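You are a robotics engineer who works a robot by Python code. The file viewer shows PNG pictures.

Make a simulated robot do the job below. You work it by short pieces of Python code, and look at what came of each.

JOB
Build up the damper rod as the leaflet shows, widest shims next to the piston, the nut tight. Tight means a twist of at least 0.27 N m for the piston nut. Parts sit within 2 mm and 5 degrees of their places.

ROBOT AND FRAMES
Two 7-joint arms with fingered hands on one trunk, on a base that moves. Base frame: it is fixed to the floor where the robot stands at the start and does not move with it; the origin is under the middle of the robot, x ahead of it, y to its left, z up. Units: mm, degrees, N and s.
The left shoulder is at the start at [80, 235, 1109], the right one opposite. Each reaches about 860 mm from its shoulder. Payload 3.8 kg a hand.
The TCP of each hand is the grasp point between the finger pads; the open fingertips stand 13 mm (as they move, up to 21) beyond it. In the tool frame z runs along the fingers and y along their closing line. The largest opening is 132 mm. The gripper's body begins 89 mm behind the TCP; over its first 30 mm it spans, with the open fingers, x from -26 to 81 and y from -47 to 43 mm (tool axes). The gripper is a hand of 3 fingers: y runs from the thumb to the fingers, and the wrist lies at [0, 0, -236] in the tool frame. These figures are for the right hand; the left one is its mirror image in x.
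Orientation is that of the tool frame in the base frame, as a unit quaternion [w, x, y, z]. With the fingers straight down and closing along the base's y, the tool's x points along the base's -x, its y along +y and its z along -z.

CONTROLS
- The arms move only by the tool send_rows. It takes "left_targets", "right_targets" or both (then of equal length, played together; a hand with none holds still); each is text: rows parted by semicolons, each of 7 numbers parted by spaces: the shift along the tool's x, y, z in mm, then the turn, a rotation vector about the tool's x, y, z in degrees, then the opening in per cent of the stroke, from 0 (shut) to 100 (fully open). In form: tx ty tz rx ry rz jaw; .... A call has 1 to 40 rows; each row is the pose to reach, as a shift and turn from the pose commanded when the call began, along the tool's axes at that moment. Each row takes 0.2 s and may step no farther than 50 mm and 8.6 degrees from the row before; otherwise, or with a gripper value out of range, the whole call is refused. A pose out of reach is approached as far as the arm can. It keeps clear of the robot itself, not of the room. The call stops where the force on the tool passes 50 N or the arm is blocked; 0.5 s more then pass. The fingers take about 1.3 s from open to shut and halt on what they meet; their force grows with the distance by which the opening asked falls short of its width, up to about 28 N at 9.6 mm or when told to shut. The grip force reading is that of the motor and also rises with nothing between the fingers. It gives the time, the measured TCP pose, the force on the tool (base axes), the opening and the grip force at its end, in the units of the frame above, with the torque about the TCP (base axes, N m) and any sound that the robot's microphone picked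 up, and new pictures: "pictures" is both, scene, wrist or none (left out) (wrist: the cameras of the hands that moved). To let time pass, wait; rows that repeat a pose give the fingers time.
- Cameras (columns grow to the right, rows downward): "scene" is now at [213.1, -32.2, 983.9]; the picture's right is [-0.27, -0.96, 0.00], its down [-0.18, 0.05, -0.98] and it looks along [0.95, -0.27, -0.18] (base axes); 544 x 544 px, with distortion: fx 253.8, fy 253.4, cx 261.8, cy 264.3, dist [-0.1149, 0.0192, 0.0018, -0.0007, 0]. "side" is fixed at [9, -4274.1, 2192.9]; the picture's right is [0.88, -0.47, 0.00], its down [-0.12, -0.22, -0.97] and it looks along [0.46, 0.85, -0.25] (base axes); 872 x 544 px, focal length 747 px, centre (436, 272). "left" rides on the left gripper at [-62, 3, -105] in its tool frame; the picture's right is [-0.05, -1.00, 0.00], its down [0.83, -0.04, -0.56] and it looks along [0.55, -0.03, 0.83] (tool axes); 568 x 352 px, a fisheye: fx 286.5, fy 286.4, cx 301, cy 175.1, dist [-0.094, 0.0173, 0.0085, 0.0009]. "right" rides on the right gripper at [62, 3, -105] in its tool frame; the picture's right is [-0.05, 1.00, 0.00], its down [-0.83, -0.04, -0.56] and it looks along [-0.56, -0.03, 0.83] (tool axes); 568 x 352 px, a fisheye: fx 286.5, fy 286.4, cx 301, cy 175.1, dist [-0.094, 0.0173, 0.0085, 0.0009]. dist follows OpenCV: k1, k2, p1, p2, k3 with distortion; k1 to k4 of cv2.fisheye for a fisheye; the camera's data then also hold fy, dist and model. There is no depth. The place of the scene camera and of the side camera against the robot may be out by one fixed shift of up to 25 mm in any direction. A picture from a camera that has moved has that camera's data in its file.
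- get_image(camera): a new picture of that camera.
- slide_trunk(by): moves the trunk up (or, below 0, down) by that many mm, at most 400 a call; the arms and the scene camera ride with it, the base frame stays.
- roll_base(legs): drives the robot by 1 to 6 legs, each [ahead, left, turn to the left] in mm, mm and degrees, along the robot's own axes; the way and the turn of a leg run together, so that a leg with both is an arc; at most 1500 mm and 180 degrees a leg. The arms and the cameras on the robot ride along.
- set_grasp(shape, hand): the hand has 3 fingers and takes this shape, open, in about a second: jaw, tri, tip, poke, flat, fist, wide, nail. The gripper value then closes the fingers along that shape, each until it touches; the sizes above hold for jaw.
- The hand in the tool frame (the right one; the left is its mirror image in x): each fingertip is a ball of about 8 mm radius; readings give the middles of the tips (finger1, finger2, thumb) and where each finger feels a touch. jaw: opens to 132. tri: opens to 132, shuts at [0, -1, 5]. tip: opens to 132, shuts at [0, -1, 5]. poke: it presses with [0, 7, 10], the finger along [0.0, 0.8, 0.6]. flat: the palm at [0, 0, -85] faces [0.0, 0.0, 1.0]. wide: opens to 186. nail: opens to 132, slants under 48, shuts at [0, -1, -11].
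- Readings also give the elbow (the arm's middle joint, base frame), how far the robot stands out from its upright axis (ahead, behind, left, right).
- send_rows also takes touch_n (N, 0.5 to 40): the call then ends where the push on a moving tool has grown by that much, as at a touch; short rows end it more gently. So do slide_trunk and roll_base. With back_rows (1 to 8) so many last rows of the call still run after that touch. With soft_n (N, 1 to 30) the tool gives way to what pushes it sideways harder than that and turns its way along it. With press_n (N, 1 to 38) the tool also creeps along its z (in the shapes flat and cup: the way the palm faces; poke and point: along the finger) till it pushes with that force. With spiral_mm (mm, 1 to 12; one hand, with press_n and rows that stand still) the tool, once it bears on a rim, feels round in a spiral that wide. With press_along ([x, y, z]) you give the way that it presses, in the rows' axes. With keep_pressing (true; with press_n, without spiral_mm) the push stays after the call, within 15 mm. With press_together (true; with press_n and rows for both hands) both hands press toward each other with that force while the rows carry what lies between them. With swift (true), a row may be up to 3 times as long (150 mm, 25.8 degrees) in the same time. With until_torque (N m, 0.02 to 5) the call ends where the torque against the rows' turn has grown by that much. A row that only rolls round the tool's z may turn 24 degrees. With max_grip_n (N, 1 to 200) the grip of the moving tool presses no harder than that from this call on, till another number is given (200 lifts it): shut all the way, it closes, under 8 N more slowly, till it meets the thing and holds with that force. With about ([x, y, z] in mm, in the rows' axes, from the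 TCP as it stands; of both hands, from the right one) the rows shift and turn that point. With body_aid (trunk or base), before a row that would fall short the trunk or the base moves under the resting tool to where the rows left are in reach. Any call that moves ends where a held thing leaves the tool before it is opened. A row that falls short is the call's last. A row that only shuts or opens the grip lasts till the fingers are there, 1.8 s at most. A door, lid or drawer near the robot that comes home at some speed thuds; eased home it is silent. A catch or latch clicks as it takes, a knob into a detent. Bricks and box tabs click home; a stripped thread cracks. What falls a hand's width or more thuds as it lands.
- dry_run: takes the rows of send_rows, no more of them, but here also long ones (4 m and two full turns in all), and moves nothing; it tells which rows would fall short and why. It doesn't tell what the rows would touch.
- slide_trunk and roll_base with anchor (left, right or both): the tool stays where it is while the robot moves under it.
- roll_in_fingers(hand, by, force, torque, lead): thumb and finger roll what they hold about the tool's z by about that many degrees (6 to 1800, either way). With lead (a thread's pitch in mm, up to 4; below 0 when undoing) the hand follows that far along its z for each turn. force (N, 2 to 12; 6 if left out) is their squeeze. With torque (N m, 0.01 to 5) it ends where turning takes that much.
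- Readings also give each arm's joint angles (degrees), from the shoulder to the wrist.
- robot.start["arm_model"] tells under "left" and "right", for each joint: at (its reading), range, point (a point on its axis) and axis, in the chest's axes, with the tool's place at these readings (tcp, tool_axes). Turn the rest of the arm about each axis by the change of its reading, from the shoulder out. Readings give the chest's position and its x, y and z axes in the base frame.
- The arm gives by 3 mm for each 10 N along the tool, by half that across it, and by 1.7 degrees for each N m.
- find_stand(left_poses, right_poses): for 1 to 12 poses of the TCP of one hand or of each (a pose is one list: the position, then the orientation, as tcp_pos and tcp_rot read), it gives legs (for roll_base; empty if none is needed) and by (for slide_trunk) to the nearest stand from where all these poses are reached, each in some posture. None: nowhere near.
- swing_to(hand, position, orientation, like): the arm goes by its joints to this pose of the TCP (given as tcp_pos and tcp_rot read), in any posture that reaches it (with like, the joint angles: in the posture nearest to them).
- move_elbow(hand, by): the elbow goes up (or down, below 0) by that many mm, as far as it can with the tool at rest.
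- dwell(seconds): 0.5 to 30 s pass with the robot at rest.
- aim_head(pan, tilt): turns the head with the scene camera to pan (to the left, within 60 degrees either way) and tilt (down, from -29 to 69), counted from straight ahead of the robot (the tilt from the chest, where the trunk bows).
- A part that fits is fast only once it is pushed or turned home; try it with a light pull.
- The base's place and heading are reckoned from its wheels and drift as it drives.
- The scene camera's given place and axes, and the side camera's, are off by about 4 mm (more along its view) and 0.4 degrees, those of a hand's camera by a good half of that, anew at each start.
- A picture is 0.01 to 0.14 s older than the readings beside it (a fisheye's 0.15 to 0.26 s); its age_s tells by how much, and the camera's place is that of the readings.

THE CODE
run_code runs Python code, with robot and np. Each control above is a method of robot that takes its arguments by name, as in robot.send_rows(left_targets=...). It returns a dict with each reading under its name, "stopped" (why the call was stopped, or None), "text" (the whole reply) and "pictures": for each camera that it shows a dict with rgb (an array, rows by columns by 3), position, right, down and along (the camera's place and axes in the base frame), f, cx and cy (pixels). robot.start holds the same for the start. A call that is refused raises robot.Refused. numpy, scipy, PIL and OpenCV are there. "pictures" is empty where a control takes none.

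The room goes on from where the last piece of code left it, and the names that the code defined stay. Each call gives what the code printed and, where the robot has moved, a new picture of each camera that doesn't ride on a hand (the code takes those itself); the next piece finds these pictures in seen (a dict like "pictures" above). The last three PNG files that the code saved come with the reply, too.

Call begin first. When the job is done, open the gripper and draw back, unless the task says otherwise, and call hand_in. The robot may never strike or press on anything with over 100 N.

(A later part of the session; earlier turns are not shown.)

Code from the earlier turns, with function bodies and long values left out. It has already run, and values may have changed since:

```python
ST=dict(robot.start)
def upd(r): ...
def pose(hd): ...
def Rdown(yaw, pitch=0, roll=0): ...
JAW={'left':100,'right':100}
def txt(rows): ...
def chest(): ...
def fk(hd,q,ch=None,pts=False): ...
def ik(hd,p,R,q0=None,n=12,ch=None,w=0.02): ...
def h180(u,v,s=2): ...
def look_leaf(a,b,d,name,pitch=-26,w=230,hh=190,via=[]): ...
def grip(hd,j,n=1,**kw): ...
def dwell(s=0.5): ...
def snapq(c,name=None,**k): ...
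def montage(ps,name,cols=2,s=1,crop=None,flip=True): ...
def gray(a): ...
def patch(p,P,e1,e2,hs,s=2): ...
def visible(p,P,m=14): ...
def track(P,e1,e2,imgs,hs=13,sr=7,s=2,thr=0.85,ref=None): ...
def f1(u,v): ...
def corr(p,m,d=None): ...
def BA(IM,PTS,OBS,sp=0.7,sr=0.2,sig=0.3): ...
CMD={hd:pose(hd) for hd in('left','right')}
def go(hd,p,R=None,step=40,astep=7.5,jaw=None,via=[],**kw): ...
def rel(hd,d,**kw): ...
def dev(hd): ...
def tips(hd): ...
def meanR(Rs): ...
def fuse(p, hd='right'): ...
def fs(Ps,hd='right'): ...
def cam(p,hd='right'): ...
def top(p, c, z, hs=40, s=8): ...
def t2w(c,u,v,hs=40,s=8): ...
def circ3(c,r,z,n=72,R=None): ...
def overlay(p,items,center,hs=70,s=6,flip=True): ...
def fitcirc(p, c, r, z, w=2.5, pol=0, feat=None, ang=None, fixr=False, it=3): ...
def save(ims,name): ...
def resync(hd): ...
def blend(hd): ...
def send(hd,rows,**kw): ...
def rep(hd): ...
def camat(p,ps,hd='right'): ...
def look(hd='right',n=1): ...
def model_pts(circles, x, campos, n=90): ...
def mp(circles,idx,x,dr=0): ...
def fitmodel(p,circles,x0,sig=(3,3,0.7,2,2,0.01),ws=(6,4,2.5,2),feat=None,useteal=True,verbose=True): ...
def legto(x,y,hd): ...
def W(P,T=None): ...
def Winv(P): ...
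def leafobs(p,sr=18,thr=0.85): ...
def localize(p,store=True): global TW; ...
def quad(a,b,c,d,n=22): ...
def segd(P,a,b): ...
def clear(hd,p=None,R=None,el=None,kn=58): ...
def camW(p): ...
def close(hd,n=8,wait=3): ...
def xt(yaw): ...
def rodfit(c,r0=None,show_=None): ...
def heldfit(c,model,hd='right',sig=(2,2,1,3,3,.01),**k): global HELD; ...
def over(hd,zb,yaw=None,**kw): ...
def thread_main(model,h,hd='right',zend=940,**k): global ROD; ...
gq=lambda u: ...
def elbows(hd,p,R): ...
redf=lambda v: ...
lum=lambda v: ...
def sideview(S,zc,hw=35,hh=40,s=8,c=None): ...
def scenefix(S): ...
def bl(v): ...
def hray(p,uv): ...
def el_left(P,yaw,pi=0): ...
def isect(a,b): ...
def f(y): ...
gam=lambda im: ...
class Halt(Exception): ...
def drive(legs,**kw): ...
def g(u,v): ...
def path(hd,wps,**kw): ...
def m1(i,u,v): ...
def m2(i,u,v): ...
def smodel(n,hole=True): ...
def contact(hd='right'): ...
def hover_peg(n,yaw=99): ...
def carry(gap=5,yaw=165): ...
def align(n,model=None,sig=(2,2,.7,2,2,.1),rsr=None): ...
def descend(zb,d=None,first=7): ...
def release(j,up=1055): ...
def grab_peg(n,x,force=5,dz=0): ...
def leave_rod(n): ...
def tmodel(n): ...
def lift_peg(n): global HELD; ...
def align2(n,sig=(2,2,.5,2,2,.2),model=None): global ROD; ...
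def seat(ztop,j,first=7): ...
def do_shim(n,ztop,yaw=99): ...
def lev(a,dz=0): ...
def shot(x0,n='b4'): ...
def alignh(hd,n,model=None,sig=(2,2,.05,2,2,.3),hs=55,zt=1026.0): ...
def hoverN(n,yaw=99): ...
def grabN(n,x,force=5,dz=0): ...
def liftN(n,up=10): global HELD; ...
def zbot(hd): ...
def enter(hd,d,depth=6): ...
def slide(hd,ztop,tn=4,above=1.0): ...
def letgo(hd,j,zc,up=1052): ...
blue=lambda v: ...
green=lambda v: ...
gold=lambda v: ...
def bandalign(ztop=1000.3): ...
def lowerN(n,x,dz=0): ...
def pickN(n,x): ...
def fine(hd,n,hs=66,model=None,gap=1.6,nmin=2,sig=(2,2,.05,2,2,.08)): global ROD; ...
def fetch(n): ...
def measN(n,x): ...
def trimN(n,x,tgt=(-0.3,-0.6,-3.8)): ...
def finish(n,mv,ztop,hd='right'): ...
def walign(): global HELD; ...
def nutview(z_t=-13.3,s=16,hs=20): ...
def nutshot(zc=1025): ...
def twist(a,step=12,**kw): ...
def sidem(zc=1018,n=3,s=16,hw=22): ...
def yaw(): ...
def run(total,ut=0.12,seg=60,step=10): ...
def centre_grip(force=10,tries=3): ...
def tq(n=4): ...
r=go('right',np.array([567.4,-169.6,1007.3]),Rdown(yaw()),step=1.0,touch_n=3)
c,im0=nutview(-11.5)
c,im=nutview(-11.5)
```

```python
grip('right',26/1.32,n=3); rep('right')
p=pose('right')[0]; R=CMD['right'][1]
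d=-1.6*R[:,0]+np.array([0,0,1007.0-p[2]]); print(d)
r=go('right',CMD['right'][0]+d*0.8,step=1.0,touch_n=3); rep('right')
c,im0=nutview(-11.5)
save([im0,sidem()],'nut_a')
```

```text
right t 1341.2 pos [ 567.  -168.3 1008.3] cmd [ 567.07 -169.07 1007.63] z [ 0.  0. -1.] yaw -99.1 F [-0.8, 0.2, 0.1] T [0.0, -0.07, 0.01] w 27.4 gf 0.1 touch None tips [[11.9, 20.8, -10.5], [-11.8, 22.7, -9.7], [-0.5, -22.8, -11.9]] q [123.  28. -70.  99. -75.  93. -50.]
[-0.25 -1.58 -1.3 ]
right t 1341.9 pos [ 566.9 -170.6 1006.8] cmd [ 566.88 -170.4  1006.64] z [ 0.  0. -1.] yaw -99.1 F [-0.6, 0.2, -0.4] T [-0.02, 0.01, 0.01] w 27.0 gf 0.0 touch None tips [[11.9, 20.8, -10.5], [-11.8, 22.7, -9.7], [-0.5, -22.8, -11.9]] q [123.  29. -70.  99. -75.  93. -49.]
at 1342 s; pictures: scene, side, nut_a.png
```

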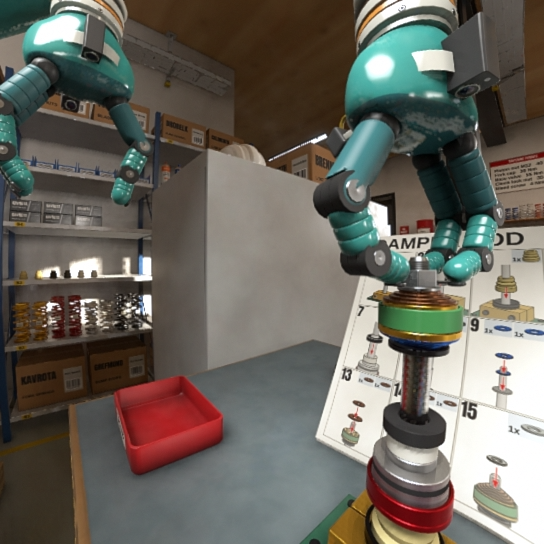

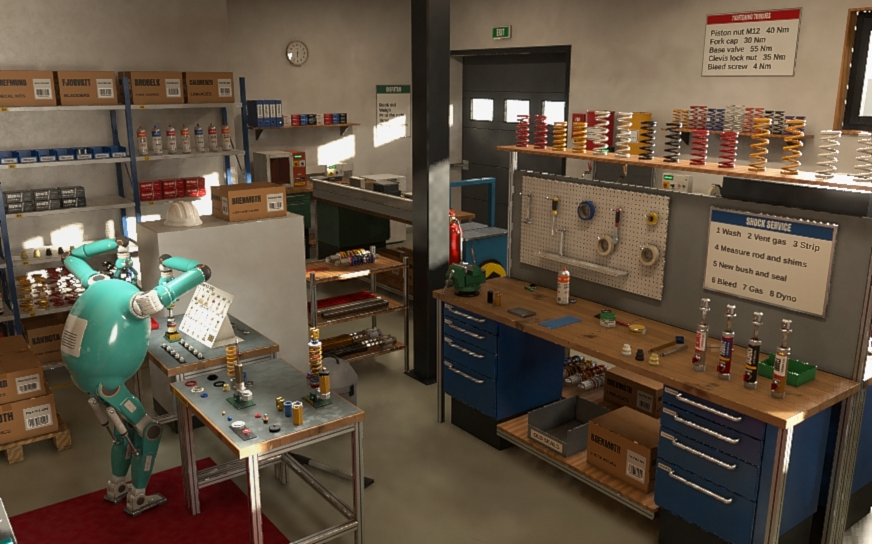

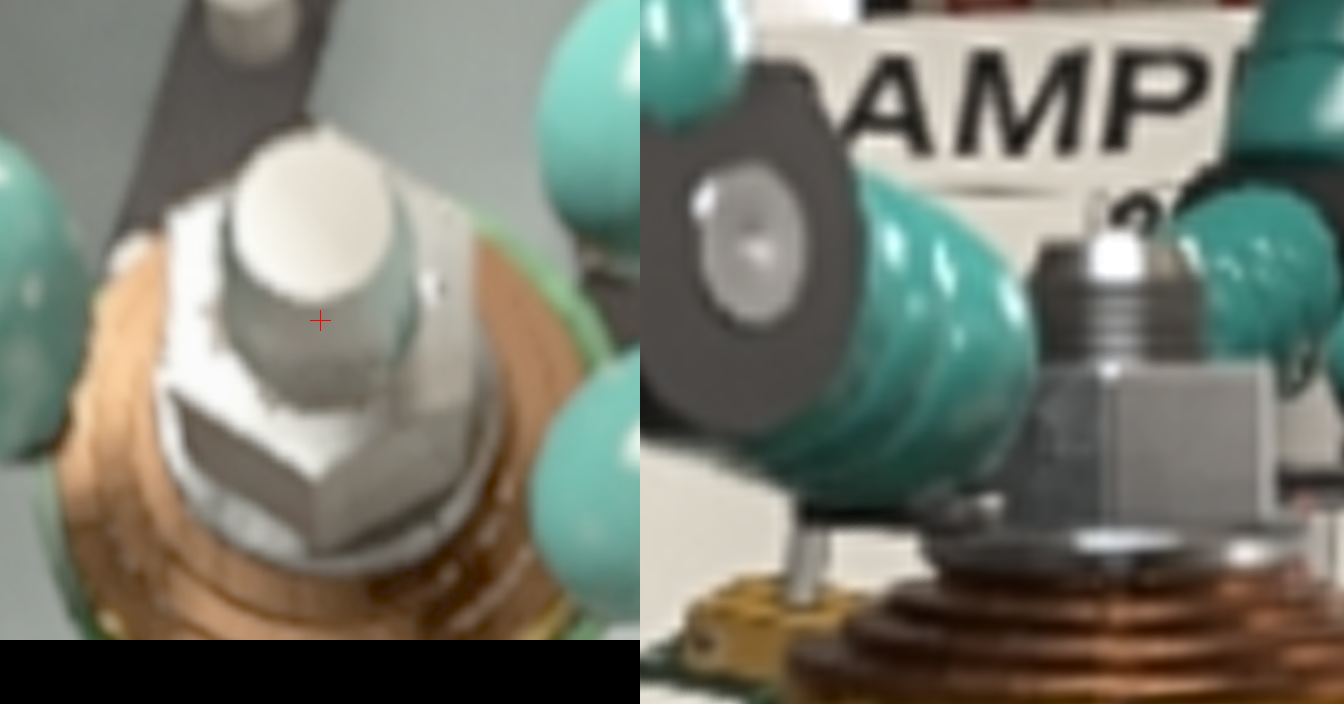

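```python
close('right',14,wait=3)
c,im=nutview(-11.5)
save([im,sidem()],'nut_a')
```

```text
right t 1344.6 pos [ 567.3 -170.7 1006.9] cmd [ 566.88 -170.4  1006.64] z [ 0.  0. -1.] yaw -99.1 F [1.1, 0.0, 1.0] T [0.02, -0.03, -0.01] w 10.0 gf 13.9 touch [[6.8, 6.7, -5.4], [-7.1, 6.4, -4.7], [0.5, -10.3, -10.3]] tips [[12.0, 12.3, -11.2], [-12.3, 12.0, -9.5], [-0.2, -16.6, -12.2]] q [123.  29. -70.  99. -75.  93. -49.]
at 1345 s; pictures: scene, side, nut_a.png
```

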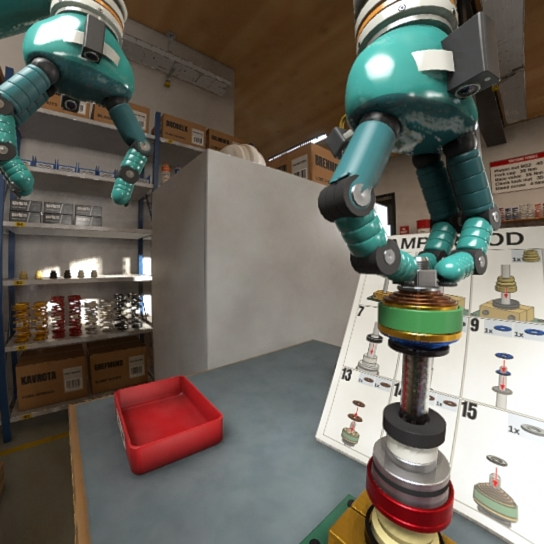

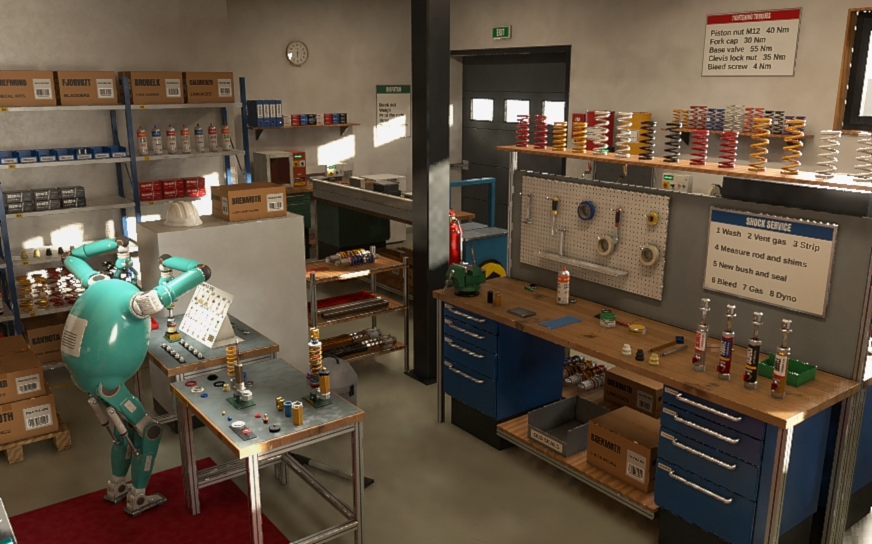

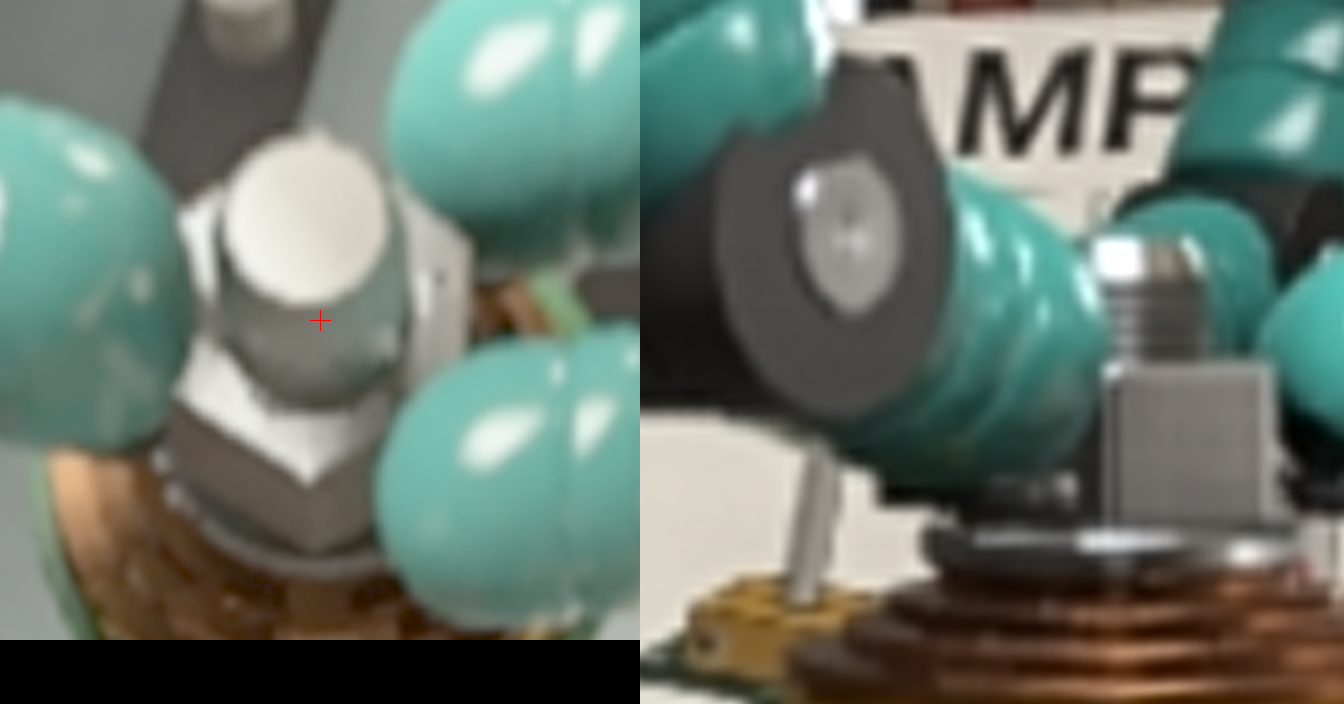

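```python
close('right',28,wait=3)
T,F=tq(); print('base',T,F)
for i in range(9):
    r=twist(8,2,dz=0.0,until_torque=0.3)
    T0=ST['right_ft_torque'][2]
    T,F=tq(3); print('yaw %.1f'%yaw(),'T0',T0,'T',T.round(3),'F',F.round(1),'w',ST['right_grip_width'],ST['right_finger_force'],ST['right_touch'])
    if r['stopped'] or T[2]>0.33: break
    if np.linalg.norm(F)>3.5: rel('right',np.clip(F*[0.15,0.15,0.25],-1,1))
c,im=nutview(-11.5)
save([im,sidem()],'nut_a')
```

```text
right t 1346.4 pos [ 567.  -170.7 1007. ] cmd [ 566.88 -170.4  1006.64] z [ 0.  0. -1.] yaw -98.9 F [0.4, -0.2, 0.5] T [0.02, -0.06, 0.04] w 9.2 gf 28.1 touch [[7.3, 7.3, -3.8], [-6.5, 6.6, -3.6], [2.4, -9.8, -8.6]] tips [[12.0, 12.3, -11.2], [-12.3, 12.0, -9.5], [0.3, -15.6, -11.5]] q [123.  29. -70.  99. -75.  93. -50.]
base [ 0.01 -0.07  0.06] [ 0.78 -0.33  1.06]
yaw 253.1 T0 0.23 T [-0.02 -0.06  0.13] F [ 2.5 -1.1  0.7] w 8.8 28.2 [[6.7, 6.7, -5.0], [-6.7, 7.8, -3.7], [1.8, -10.4, -8.0]]
yaw 245.1 T0 0.21 T [ 0.   -0.06  0.14] F [ 4.1 -1.7  0.9] w 8.5 27.7 [[7.1, 6.8, -4.2], [-6.8, 7.9, -2.8], [1.9, -8.7, -8.7]]
yaw 237.1 T0 0.22 T [-0.01 -0.08  0.15] F [ 2.8 -1.7  0.3] w 8.4 27.8 [[6.9, 5.9, -3.4], [-6.8, 7.8, -2.0], [2.2, -10.6, -8.1]]
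yaw 229.1 T0 0.18 T [ 0.02 -0.05  0.14] F [0.5 0.  2.7] w 8.4 28.1 [[6.9, 5.5, -4.9], [-7.4, 8.0, -2.7], [1.4, -10.1, -6.7]]
yaw 221.1 T0 0.28 T [ 0.02 -0.04  0.16] F [ 1.4 -0.5  2.9] w 8.5 27.8 [[6.9, 6.3, -3.3], [-6.7, 8.3, -3.0], [2.1, -10.0, -7.2]]
yaw 213.1 T0 0.27 T [-0.02 -0.06  0.16] F [3.9 0.4 0.2] w 8.2 28.1 [[6.9, 5.9, -3.8], [-7.4, 7.2, -3.5], [2.9, -9.7, -8.0]]
yaw 205.3 T0 0.26 T [-0.05 -0.04  0.16] F [ 0.4 -0.3  0.2] w 8.2 28.0 [[6.9, 5.3, -4.1], [-6.7, 8.9, -3.4], [1.0, -10.0, -7.9]]
yaw 197.3 T0 0.29 T [-0.04 -0.05  0.18] F [ 2.6 -1.1  0.2] w 8.1 28.0 [[6.9, 5.9, -3.9], [-7.1, 8.2, -3.7], [3.0, -9.5, -8.6]]
yaw 189.3 T0 0.27 T [-0.08 -0.01  0.14] F [3.7 1.  0.2] w 8.2 27.9 [[7.5, 6.3, -5.1], [-6.9, 8.6, -2.8], [1.5, -10.6, -8.0]]
at 1375 s; pictures: scene, side, nut_a.png
```

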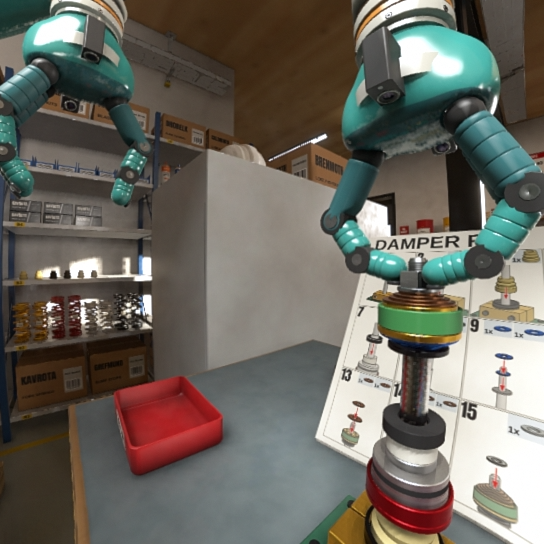

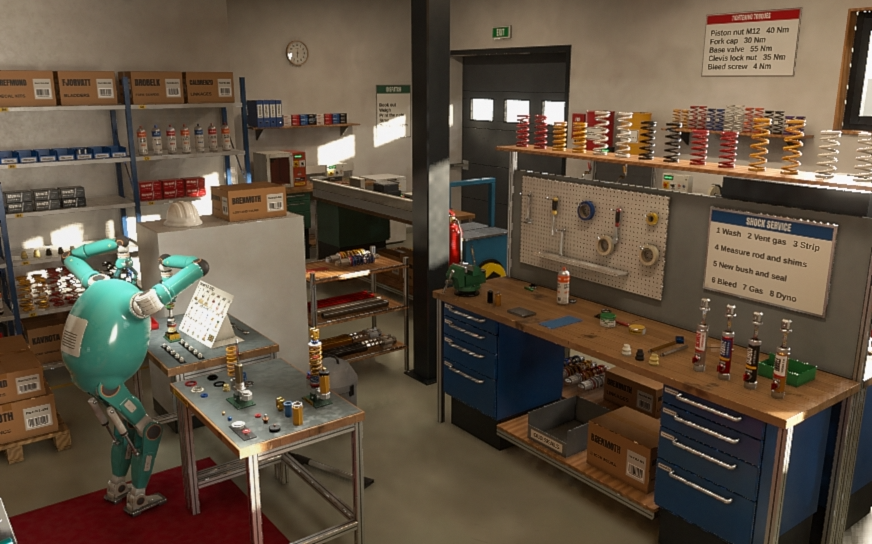

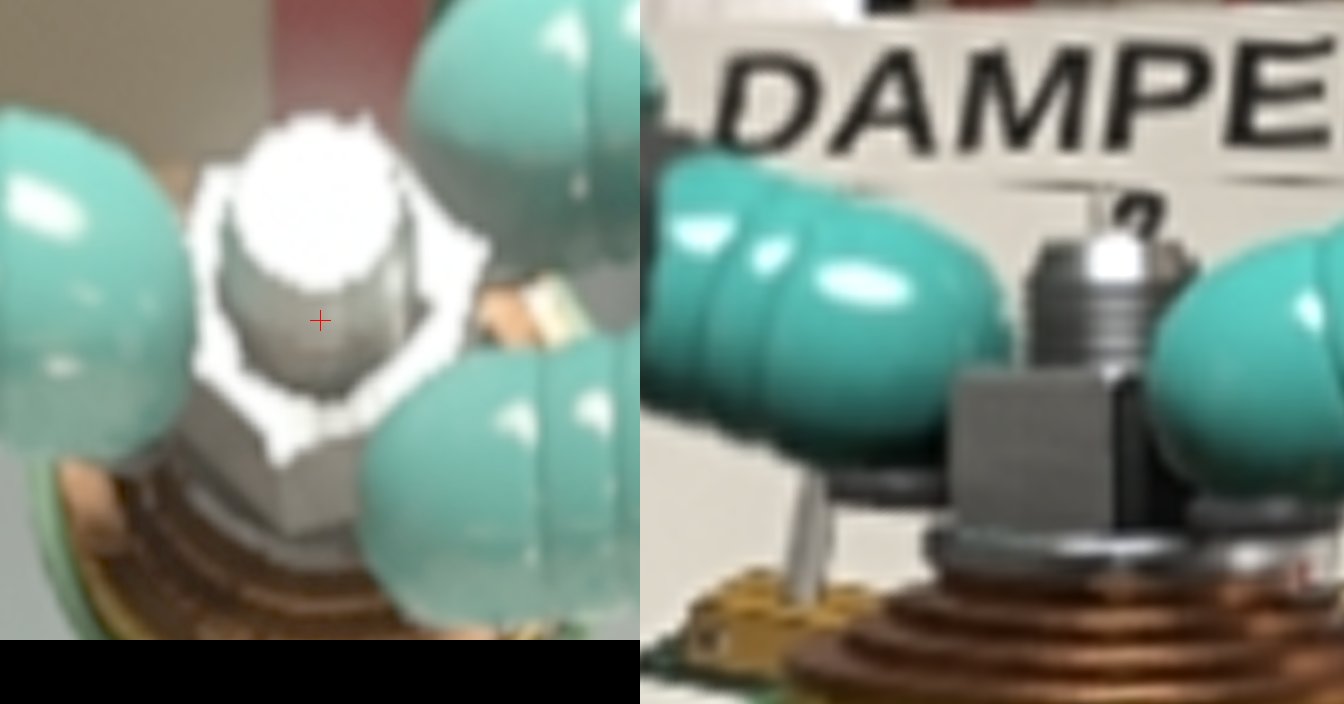

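```python
def tseq(n=3):
    return [upd(robot.dwell(seconds=0.5))['right_ft_torque'][2] for i in range(n)]
ims=[]
for i in range(6):
    r=twist(10,2,dz=0.0,until_torque=0.35)
    T0=ST['right_ft_torque'][2]; F=np.array(ST['right_force'])
    print('yaw %.1f'%yaw(),'T0',T0,tseq(2),'F',F.round(1),'w',ST['right_grip_width'],ST['right_finger_force'],ST['right_touch'])
    if i in(2,5): ims.append(nutview(-11.5)[1])
    if r['stopped'] or T0>0.42: break
    if np.linalg.norm(F)>4.5: rel('right',np.clip(F*[0.15,0.15,0.25],-1,1))
save(ims+[sidem()],'nut_a')
```

```text
yaw 179.3 T0 0.25 [0.15, 0.15] F [4.  0.9 0.3] w 8.2 28.0 [[7.5, 5.2, -5.7], [-6.5, 8.8, -3.8], [-1.1, -10.3, -8.4]]
yaw 169.3 T0 0.16 [0.13, 0.11] F [ 4.5 -2.8  2.8] w 6.9 28.2 [[6.8, 6.3, -9.2], [-6.9, 9.4, -2.7], [-3.1, -9.6, -6.1]]
yaw 159.3 T0 0.12 [0.12, 0.11] F [ 5.4 -1.4  1.2] w 5.8 28.2 [[6.6, 4.8, -8.9], [-7.4, 10.8, -3.0], [-4.8, -9.7, -4.1]]
yaw 149.3 T0 0.16 [0.1, 0.12] F [ 4.3 -2.7  0.5] w 5.4 28.1 [[7.5, 3.5, -8.3], [-8.2, 10.6, -5.3], [-4.5, -8.9, -4.3]]
yaw 139.3 T0 0.24 [0.17, 0.15] F [ 3.8 -4.9  0.9] w 5.5 27.7 [[7.0, 2.1, -5.5], [-8.2, 10.1, -5.0], [-4.1, -9.4, -7.5]]
yaw 129.3 T0 0.32 [0.22, 0.16] F [ 1.4 -3.8  0.2] w 6.2 28.0 [[7.2, 1.2, -6.8], [-9.1, 11.5, -5.2], [-0.2, -7.7, -7.3]]
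at 1391 s; pictures: scene, side, nut_a.png
```

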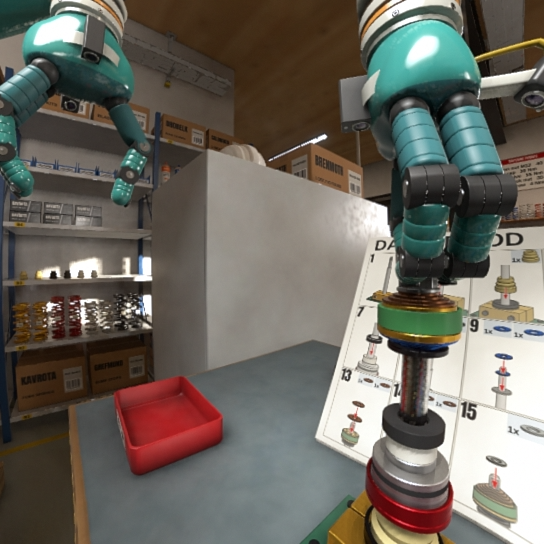

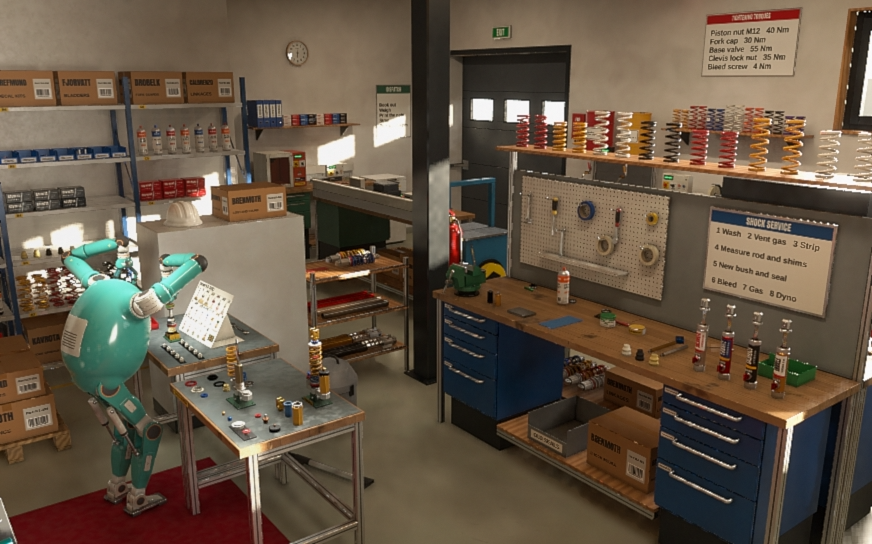

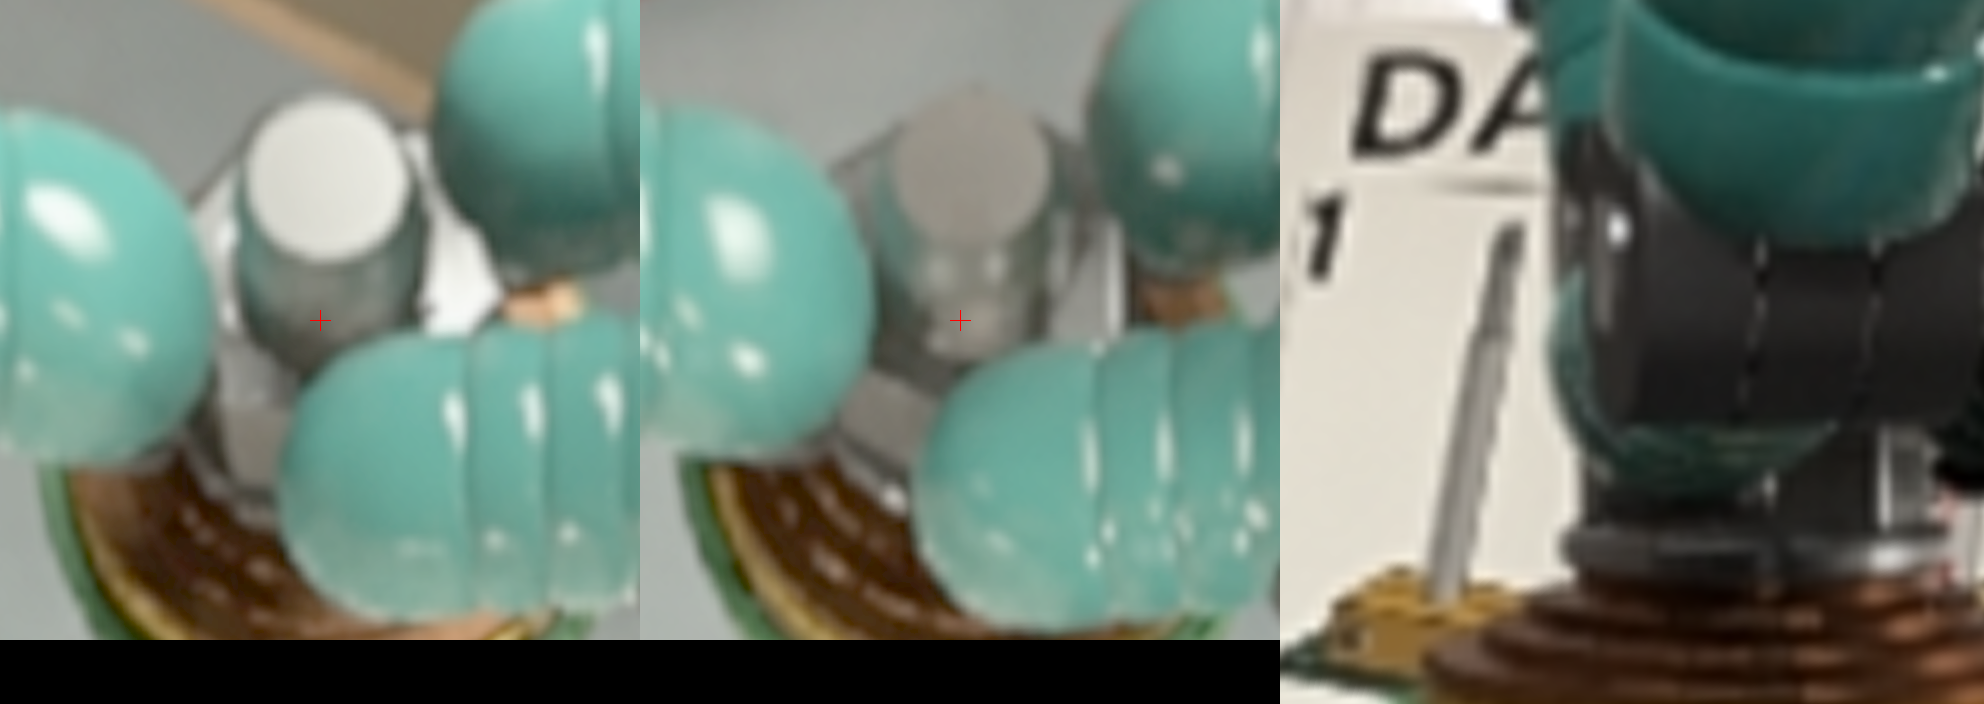

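```python
grip('right',30/1.32,n=3); rep('right')
r=rel('right',[0,0,60],step=10); assert not r['stopped']
r=go('right',np.array([567.4,-170.2,1068]),Rdown(190),step=20,astep=8); assert not r['stopped']
rep('right')
S1=sidem(n=5)
c,im=nutview(1068-1017.5)
save([im,S1],'nut_a')
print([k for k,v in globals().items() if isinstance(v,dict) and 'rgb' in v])
```

```text
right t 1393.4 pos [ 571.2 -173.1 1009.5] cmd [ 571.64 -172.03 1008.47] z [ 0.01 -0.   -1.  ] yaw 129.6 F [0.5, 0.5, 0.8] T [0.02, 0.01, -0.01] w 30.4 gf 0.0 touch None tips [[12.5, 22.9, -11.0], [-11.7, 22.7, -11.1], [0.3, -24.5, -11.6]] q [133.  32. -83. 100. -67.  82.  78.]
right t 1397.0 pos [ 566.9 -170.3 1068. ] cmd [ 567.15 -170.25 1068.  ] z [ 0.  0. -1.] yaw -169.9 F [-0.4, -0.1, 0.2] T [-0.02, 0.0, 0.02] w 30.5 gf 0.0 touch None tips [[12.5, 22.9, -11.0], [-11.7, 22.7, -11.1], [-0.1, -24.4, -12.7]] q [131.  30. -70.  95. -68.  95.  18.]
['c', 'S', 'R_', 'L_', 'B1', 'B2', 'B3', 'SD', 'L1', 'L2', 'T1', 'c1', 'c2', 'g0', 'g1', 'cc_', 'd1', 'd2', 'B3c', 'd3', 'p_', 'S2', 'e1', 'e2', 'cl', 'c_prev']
at 1398 s; pictures: scene, side, nut_a.png
```

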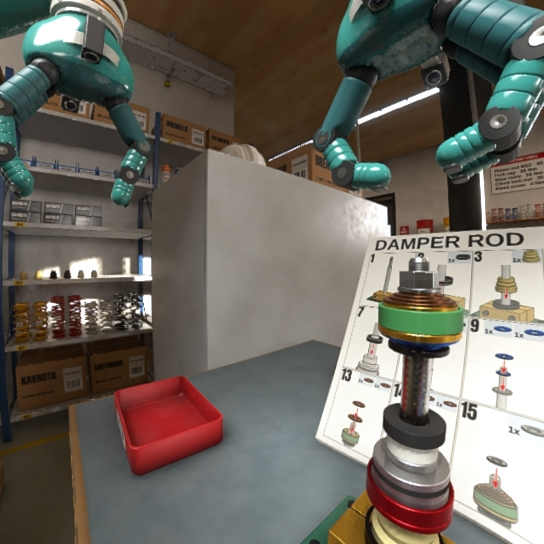

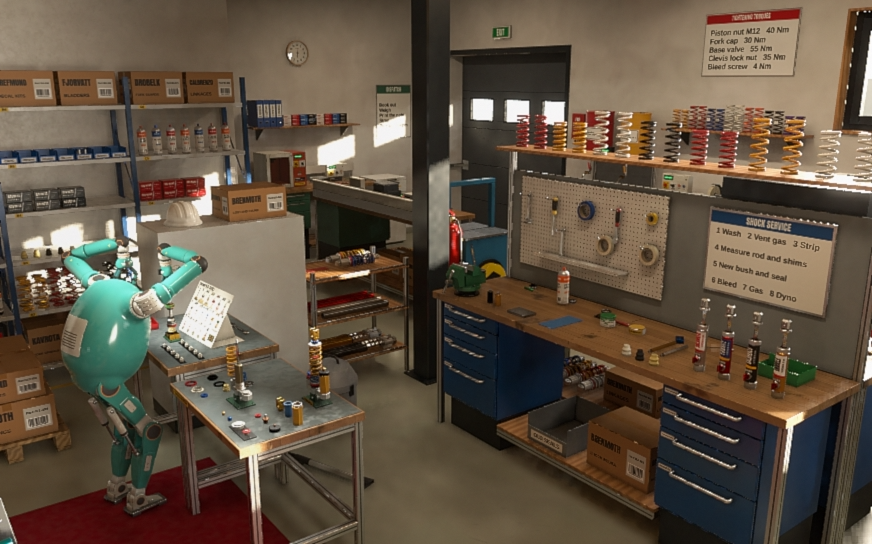

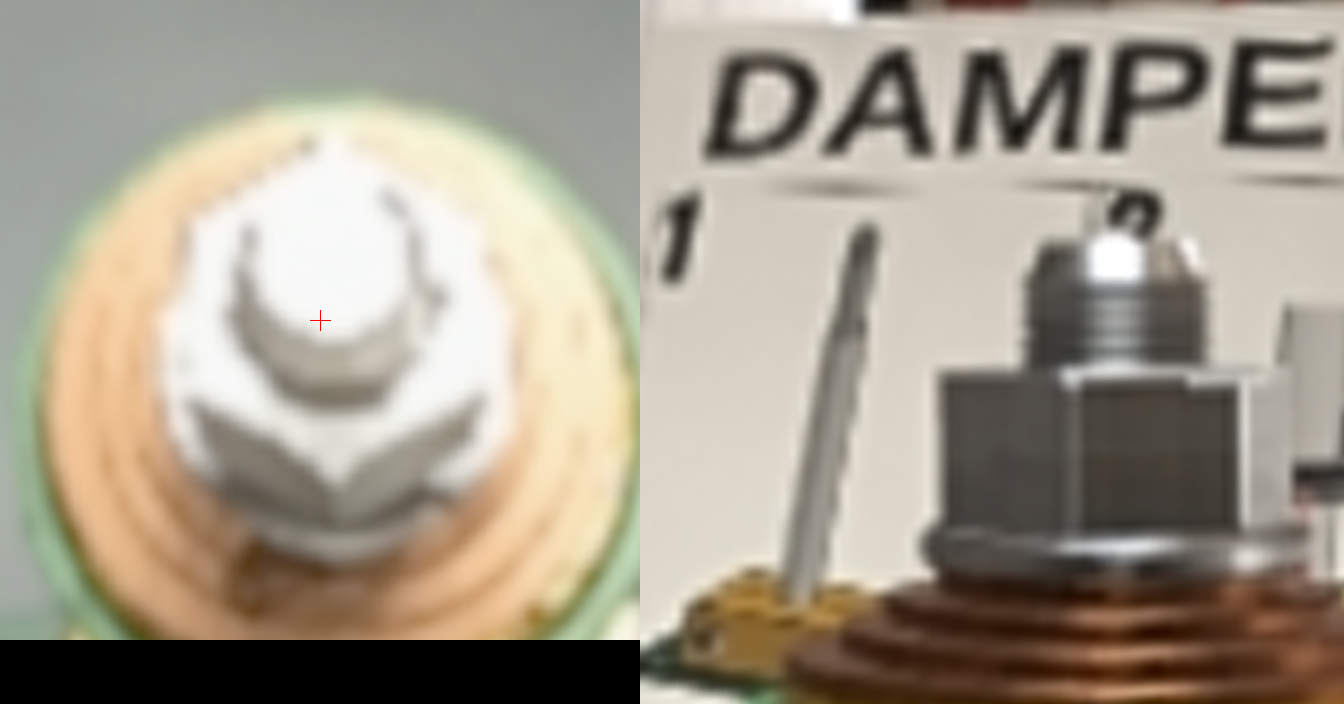

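```python
r=upd(robot.set_grasp(shape='jaw',hand='right')); JAW['right']=100
grip('right',28/1.32,n=3); rep('right')
r=go('right',np.array([567.5,-170.3,1030]),Rdown(249.5),step=10,astep=8); assert not r['stopped']
r=go('right',np.array([567.4,-170.0,1023]),Rdown(249.5),step=2,touch_n=2.5)
rep('right')
c,im=nutview(pose('right')[0][2]-1017.5)
save([im,sidem()],'nut_a')
```

```text
right t 1401.1 pos [ 567.2 -170.5 1068.1] cmd [ 567.15 -170.25 1068.  ] z [ 0.  0. -1.] yaw -170.0 F [-0.2, 0.6, -0.5] T [0.01, 0.0, -0.01] w 27.0 gf 0.0 touch None tips [[12.3, 21.7, 4.6], [-12.7, 22.0, 4.3], [0.0, -22.5, 3.9]] q [131.  30. -70.  95. -68.  95.  18.]
right t 1404.2 pos [ 566.8 -168.8 1023.8] cmd [ 567.2  -169.6  1023.27] z [-0. -0. -1.] yaw -110.7 F [0.1, -0.1, -0.1] T [0.0, 0.01, -0.02] w 27.0 gf 0.0 touch None tips [[12.3, 21.7, 4.6], [-12.7, 22.0, 4.3], [0.0, -22.5, 3.9]] q [123.  28. -67.  98. -75.  96. -38.]
at 1405 s; pictures: scene, side, nut_a.png
```

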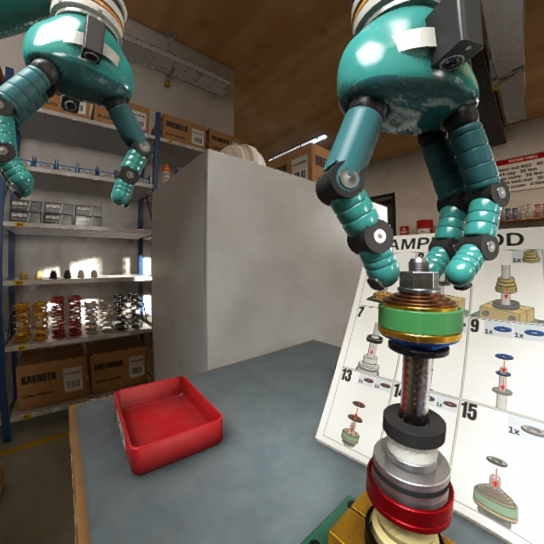

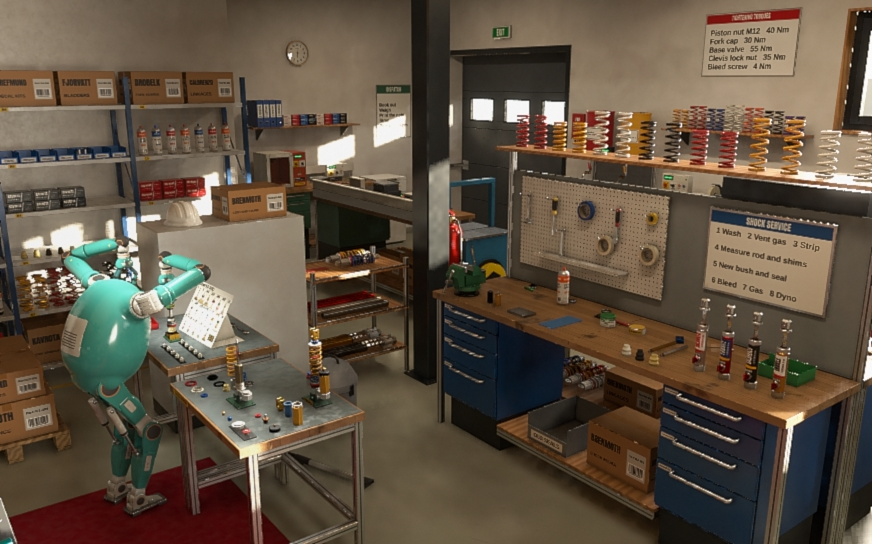

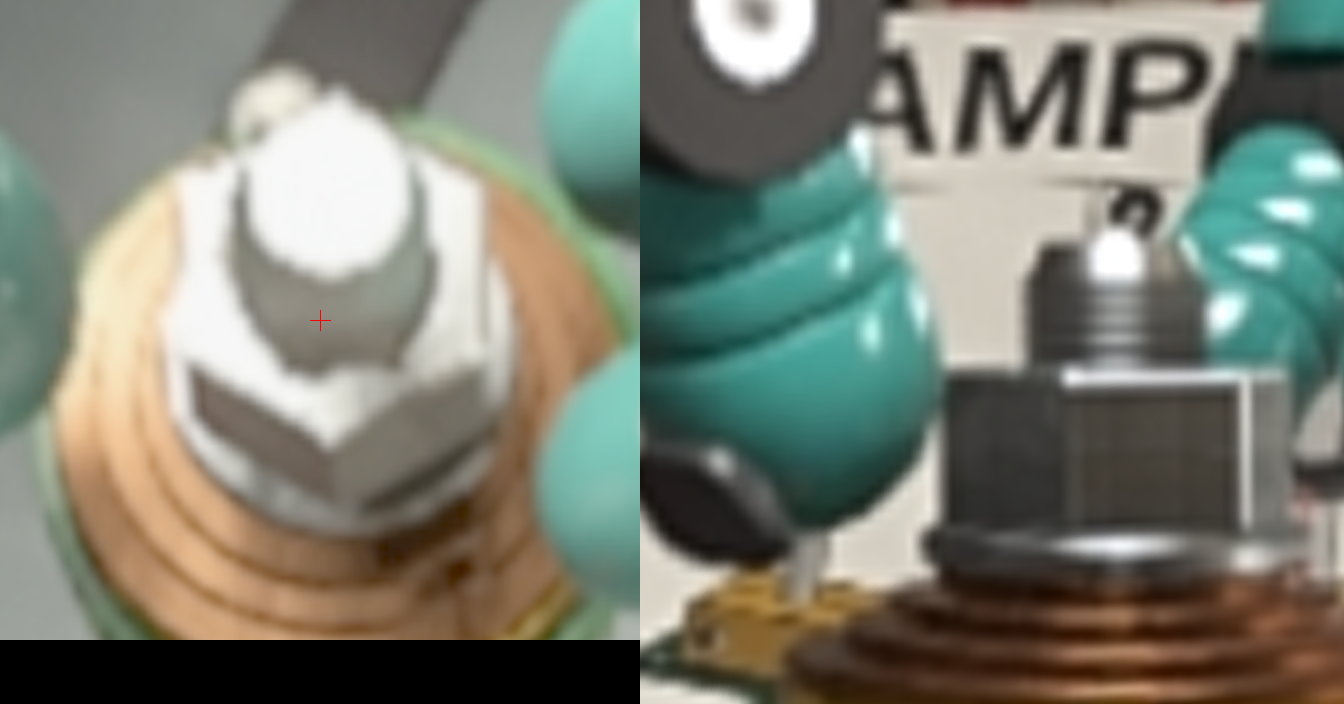

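```python
r=go('right',np.array([567.0,-170.3,1020.2]),Rdown(249.5),step=1,touch_n=2.5)
rep('right')
c,im0=nutview(pose('right')[0][2]-1017.5)
close('right',10,wait=3)
c,im=nutview(pose('right')[0][2]-1017.5)
save([im0,im,sidem()],'nut_a')
```

```text
right t 1405.8 pos [ 567.9 -171.6 1018.9] cmd [ 567.23 -170.62 1019.88] z [-0.01 -0.   -1.  ] yaw -110.7 F [-0.7, 0.6, -0.1] T [-0.02, -0.01, 0.02] w 27.0 gf 0.1 touch None tips [[12.3, 21.7, 4.6], [-12.7, 22.0, 4.3], [0.0, -22.5, 3.9]] q [122.  28. -68.  98. -75.  96. -38.]
right t 1409.1 pos [ 566.7 -169.4 1019.9] cmd [ 567.23 -170.62 1019.88] z [-0.01 -0.01 -1.  ] yaw -110.6 F [-1.5, 0.6, 2.1] T [-0.01, -0.05, 0.03] w 3.6 gf 9.8 touch [[10.1, 4.4, 3.8], [-9.6, 1.6, 4.0], [0.0, -9.0, 3.2]] tips [[12.9, 4.9, 4.4], [-12.6, 3.5, 3.5], [0.3, -12.4, 2.4]] q [122.  28. -67.  98. -75.  96. -38.]
at 1410 s; pictures: scene, side, nut_a.png
```

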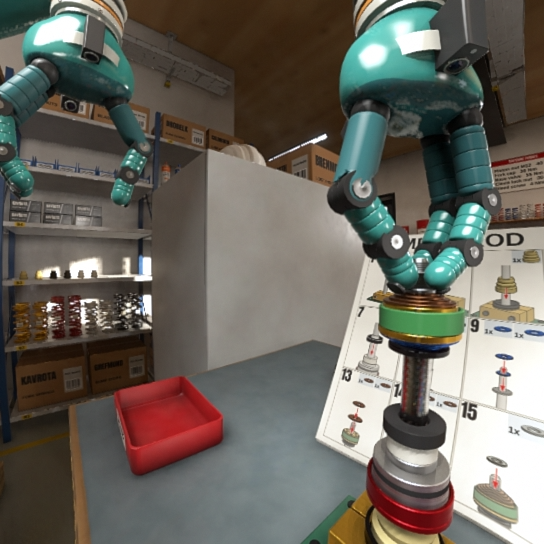

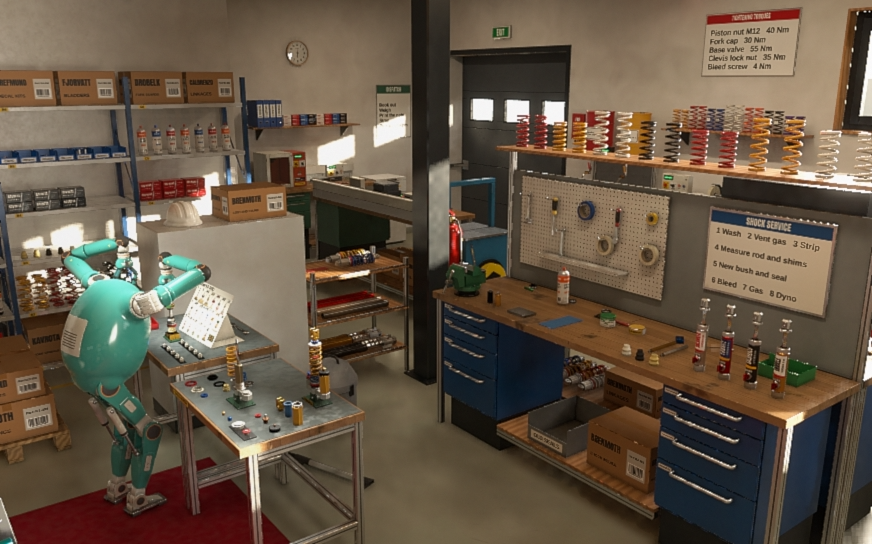

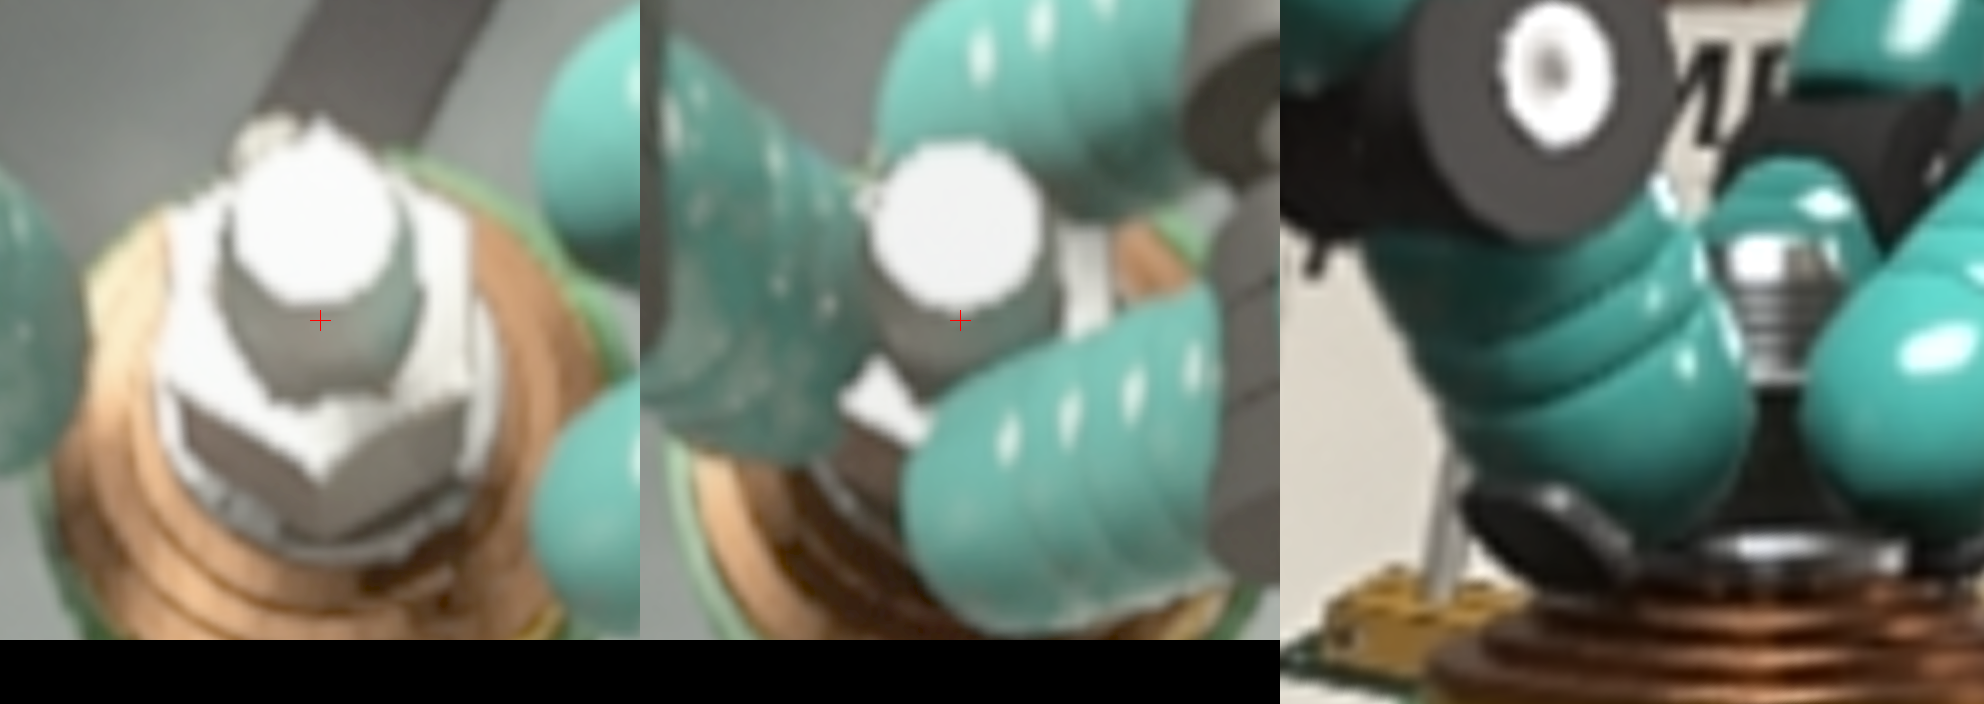

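```python
T,F=tq(2); print('base',T,F)
ims=[]
for i in range(3):
    r=twist(6,2,dz=0.0,until_torque=0.38)
    T0=ST['right_ft_torque'][2]; F=np.array(ST['right_force'])
    print('yaw %.1f'%yaw(),'T0',T0,tseq(2),'F',F.round(1),'w',ST['right_grip_width'],ST['right_finger_force'],ST['right_touch'],ST['right_fingertips'])
    if r['stopped'] or T0>0.42: break
    if np.linalg.norm(F)>4.5: rel('right',np.clip(F*[0.15,0.15,0.25],-1,1))
c,im=nutview(pose('right')[0][2]-1017.5)
save([im,sidem()],'nut_a')
```

```text
base [-0.01 -0.04 -0.01] [-1.02  0.26  1.04]
yaw 243.5 T0 0.01 [0.05, 0.08] F [-0.6 -0.3  1.9] w 5.1 10.3 [[10.5, 3.8, 4.0], [-10.2, 2.5, 4.0], [0.0, -10.1, 3.5]] [[12.9, 4.9, 4.4], [-11.8, 3.1, 3.8], [0.3, -12.4, 2.4]]
yaw 237.5 T0 -0.02 [0.02, 0.05] F [-1.7  1.3  1.5] w 4.7 10.1 [[10.3, 4.0, 4.1], [-10.0, 2.4, 3.9], [-0.2, -9.0, 2.8]] [[12.9, 4.9, 4.4], [-11.9, 2.2, 4.3], [0.3, -12.4, 2.4]]
yaw 231.5 T0 0.1 [0.04, -0.02] F [-1.3  2.3  9.1] w 4.7 9.7 [[9.9, 4.4, 5.2], [-9.8, 2.0, 4.0], [0.3, -9.1, 3.5]] [[12.9, 4.9, 4.4], [-11.9, 2.2, 4.3], [0.3, -12.4, 2.4]]
at 1419 s; pictures: scene, side, nut_a.png
```

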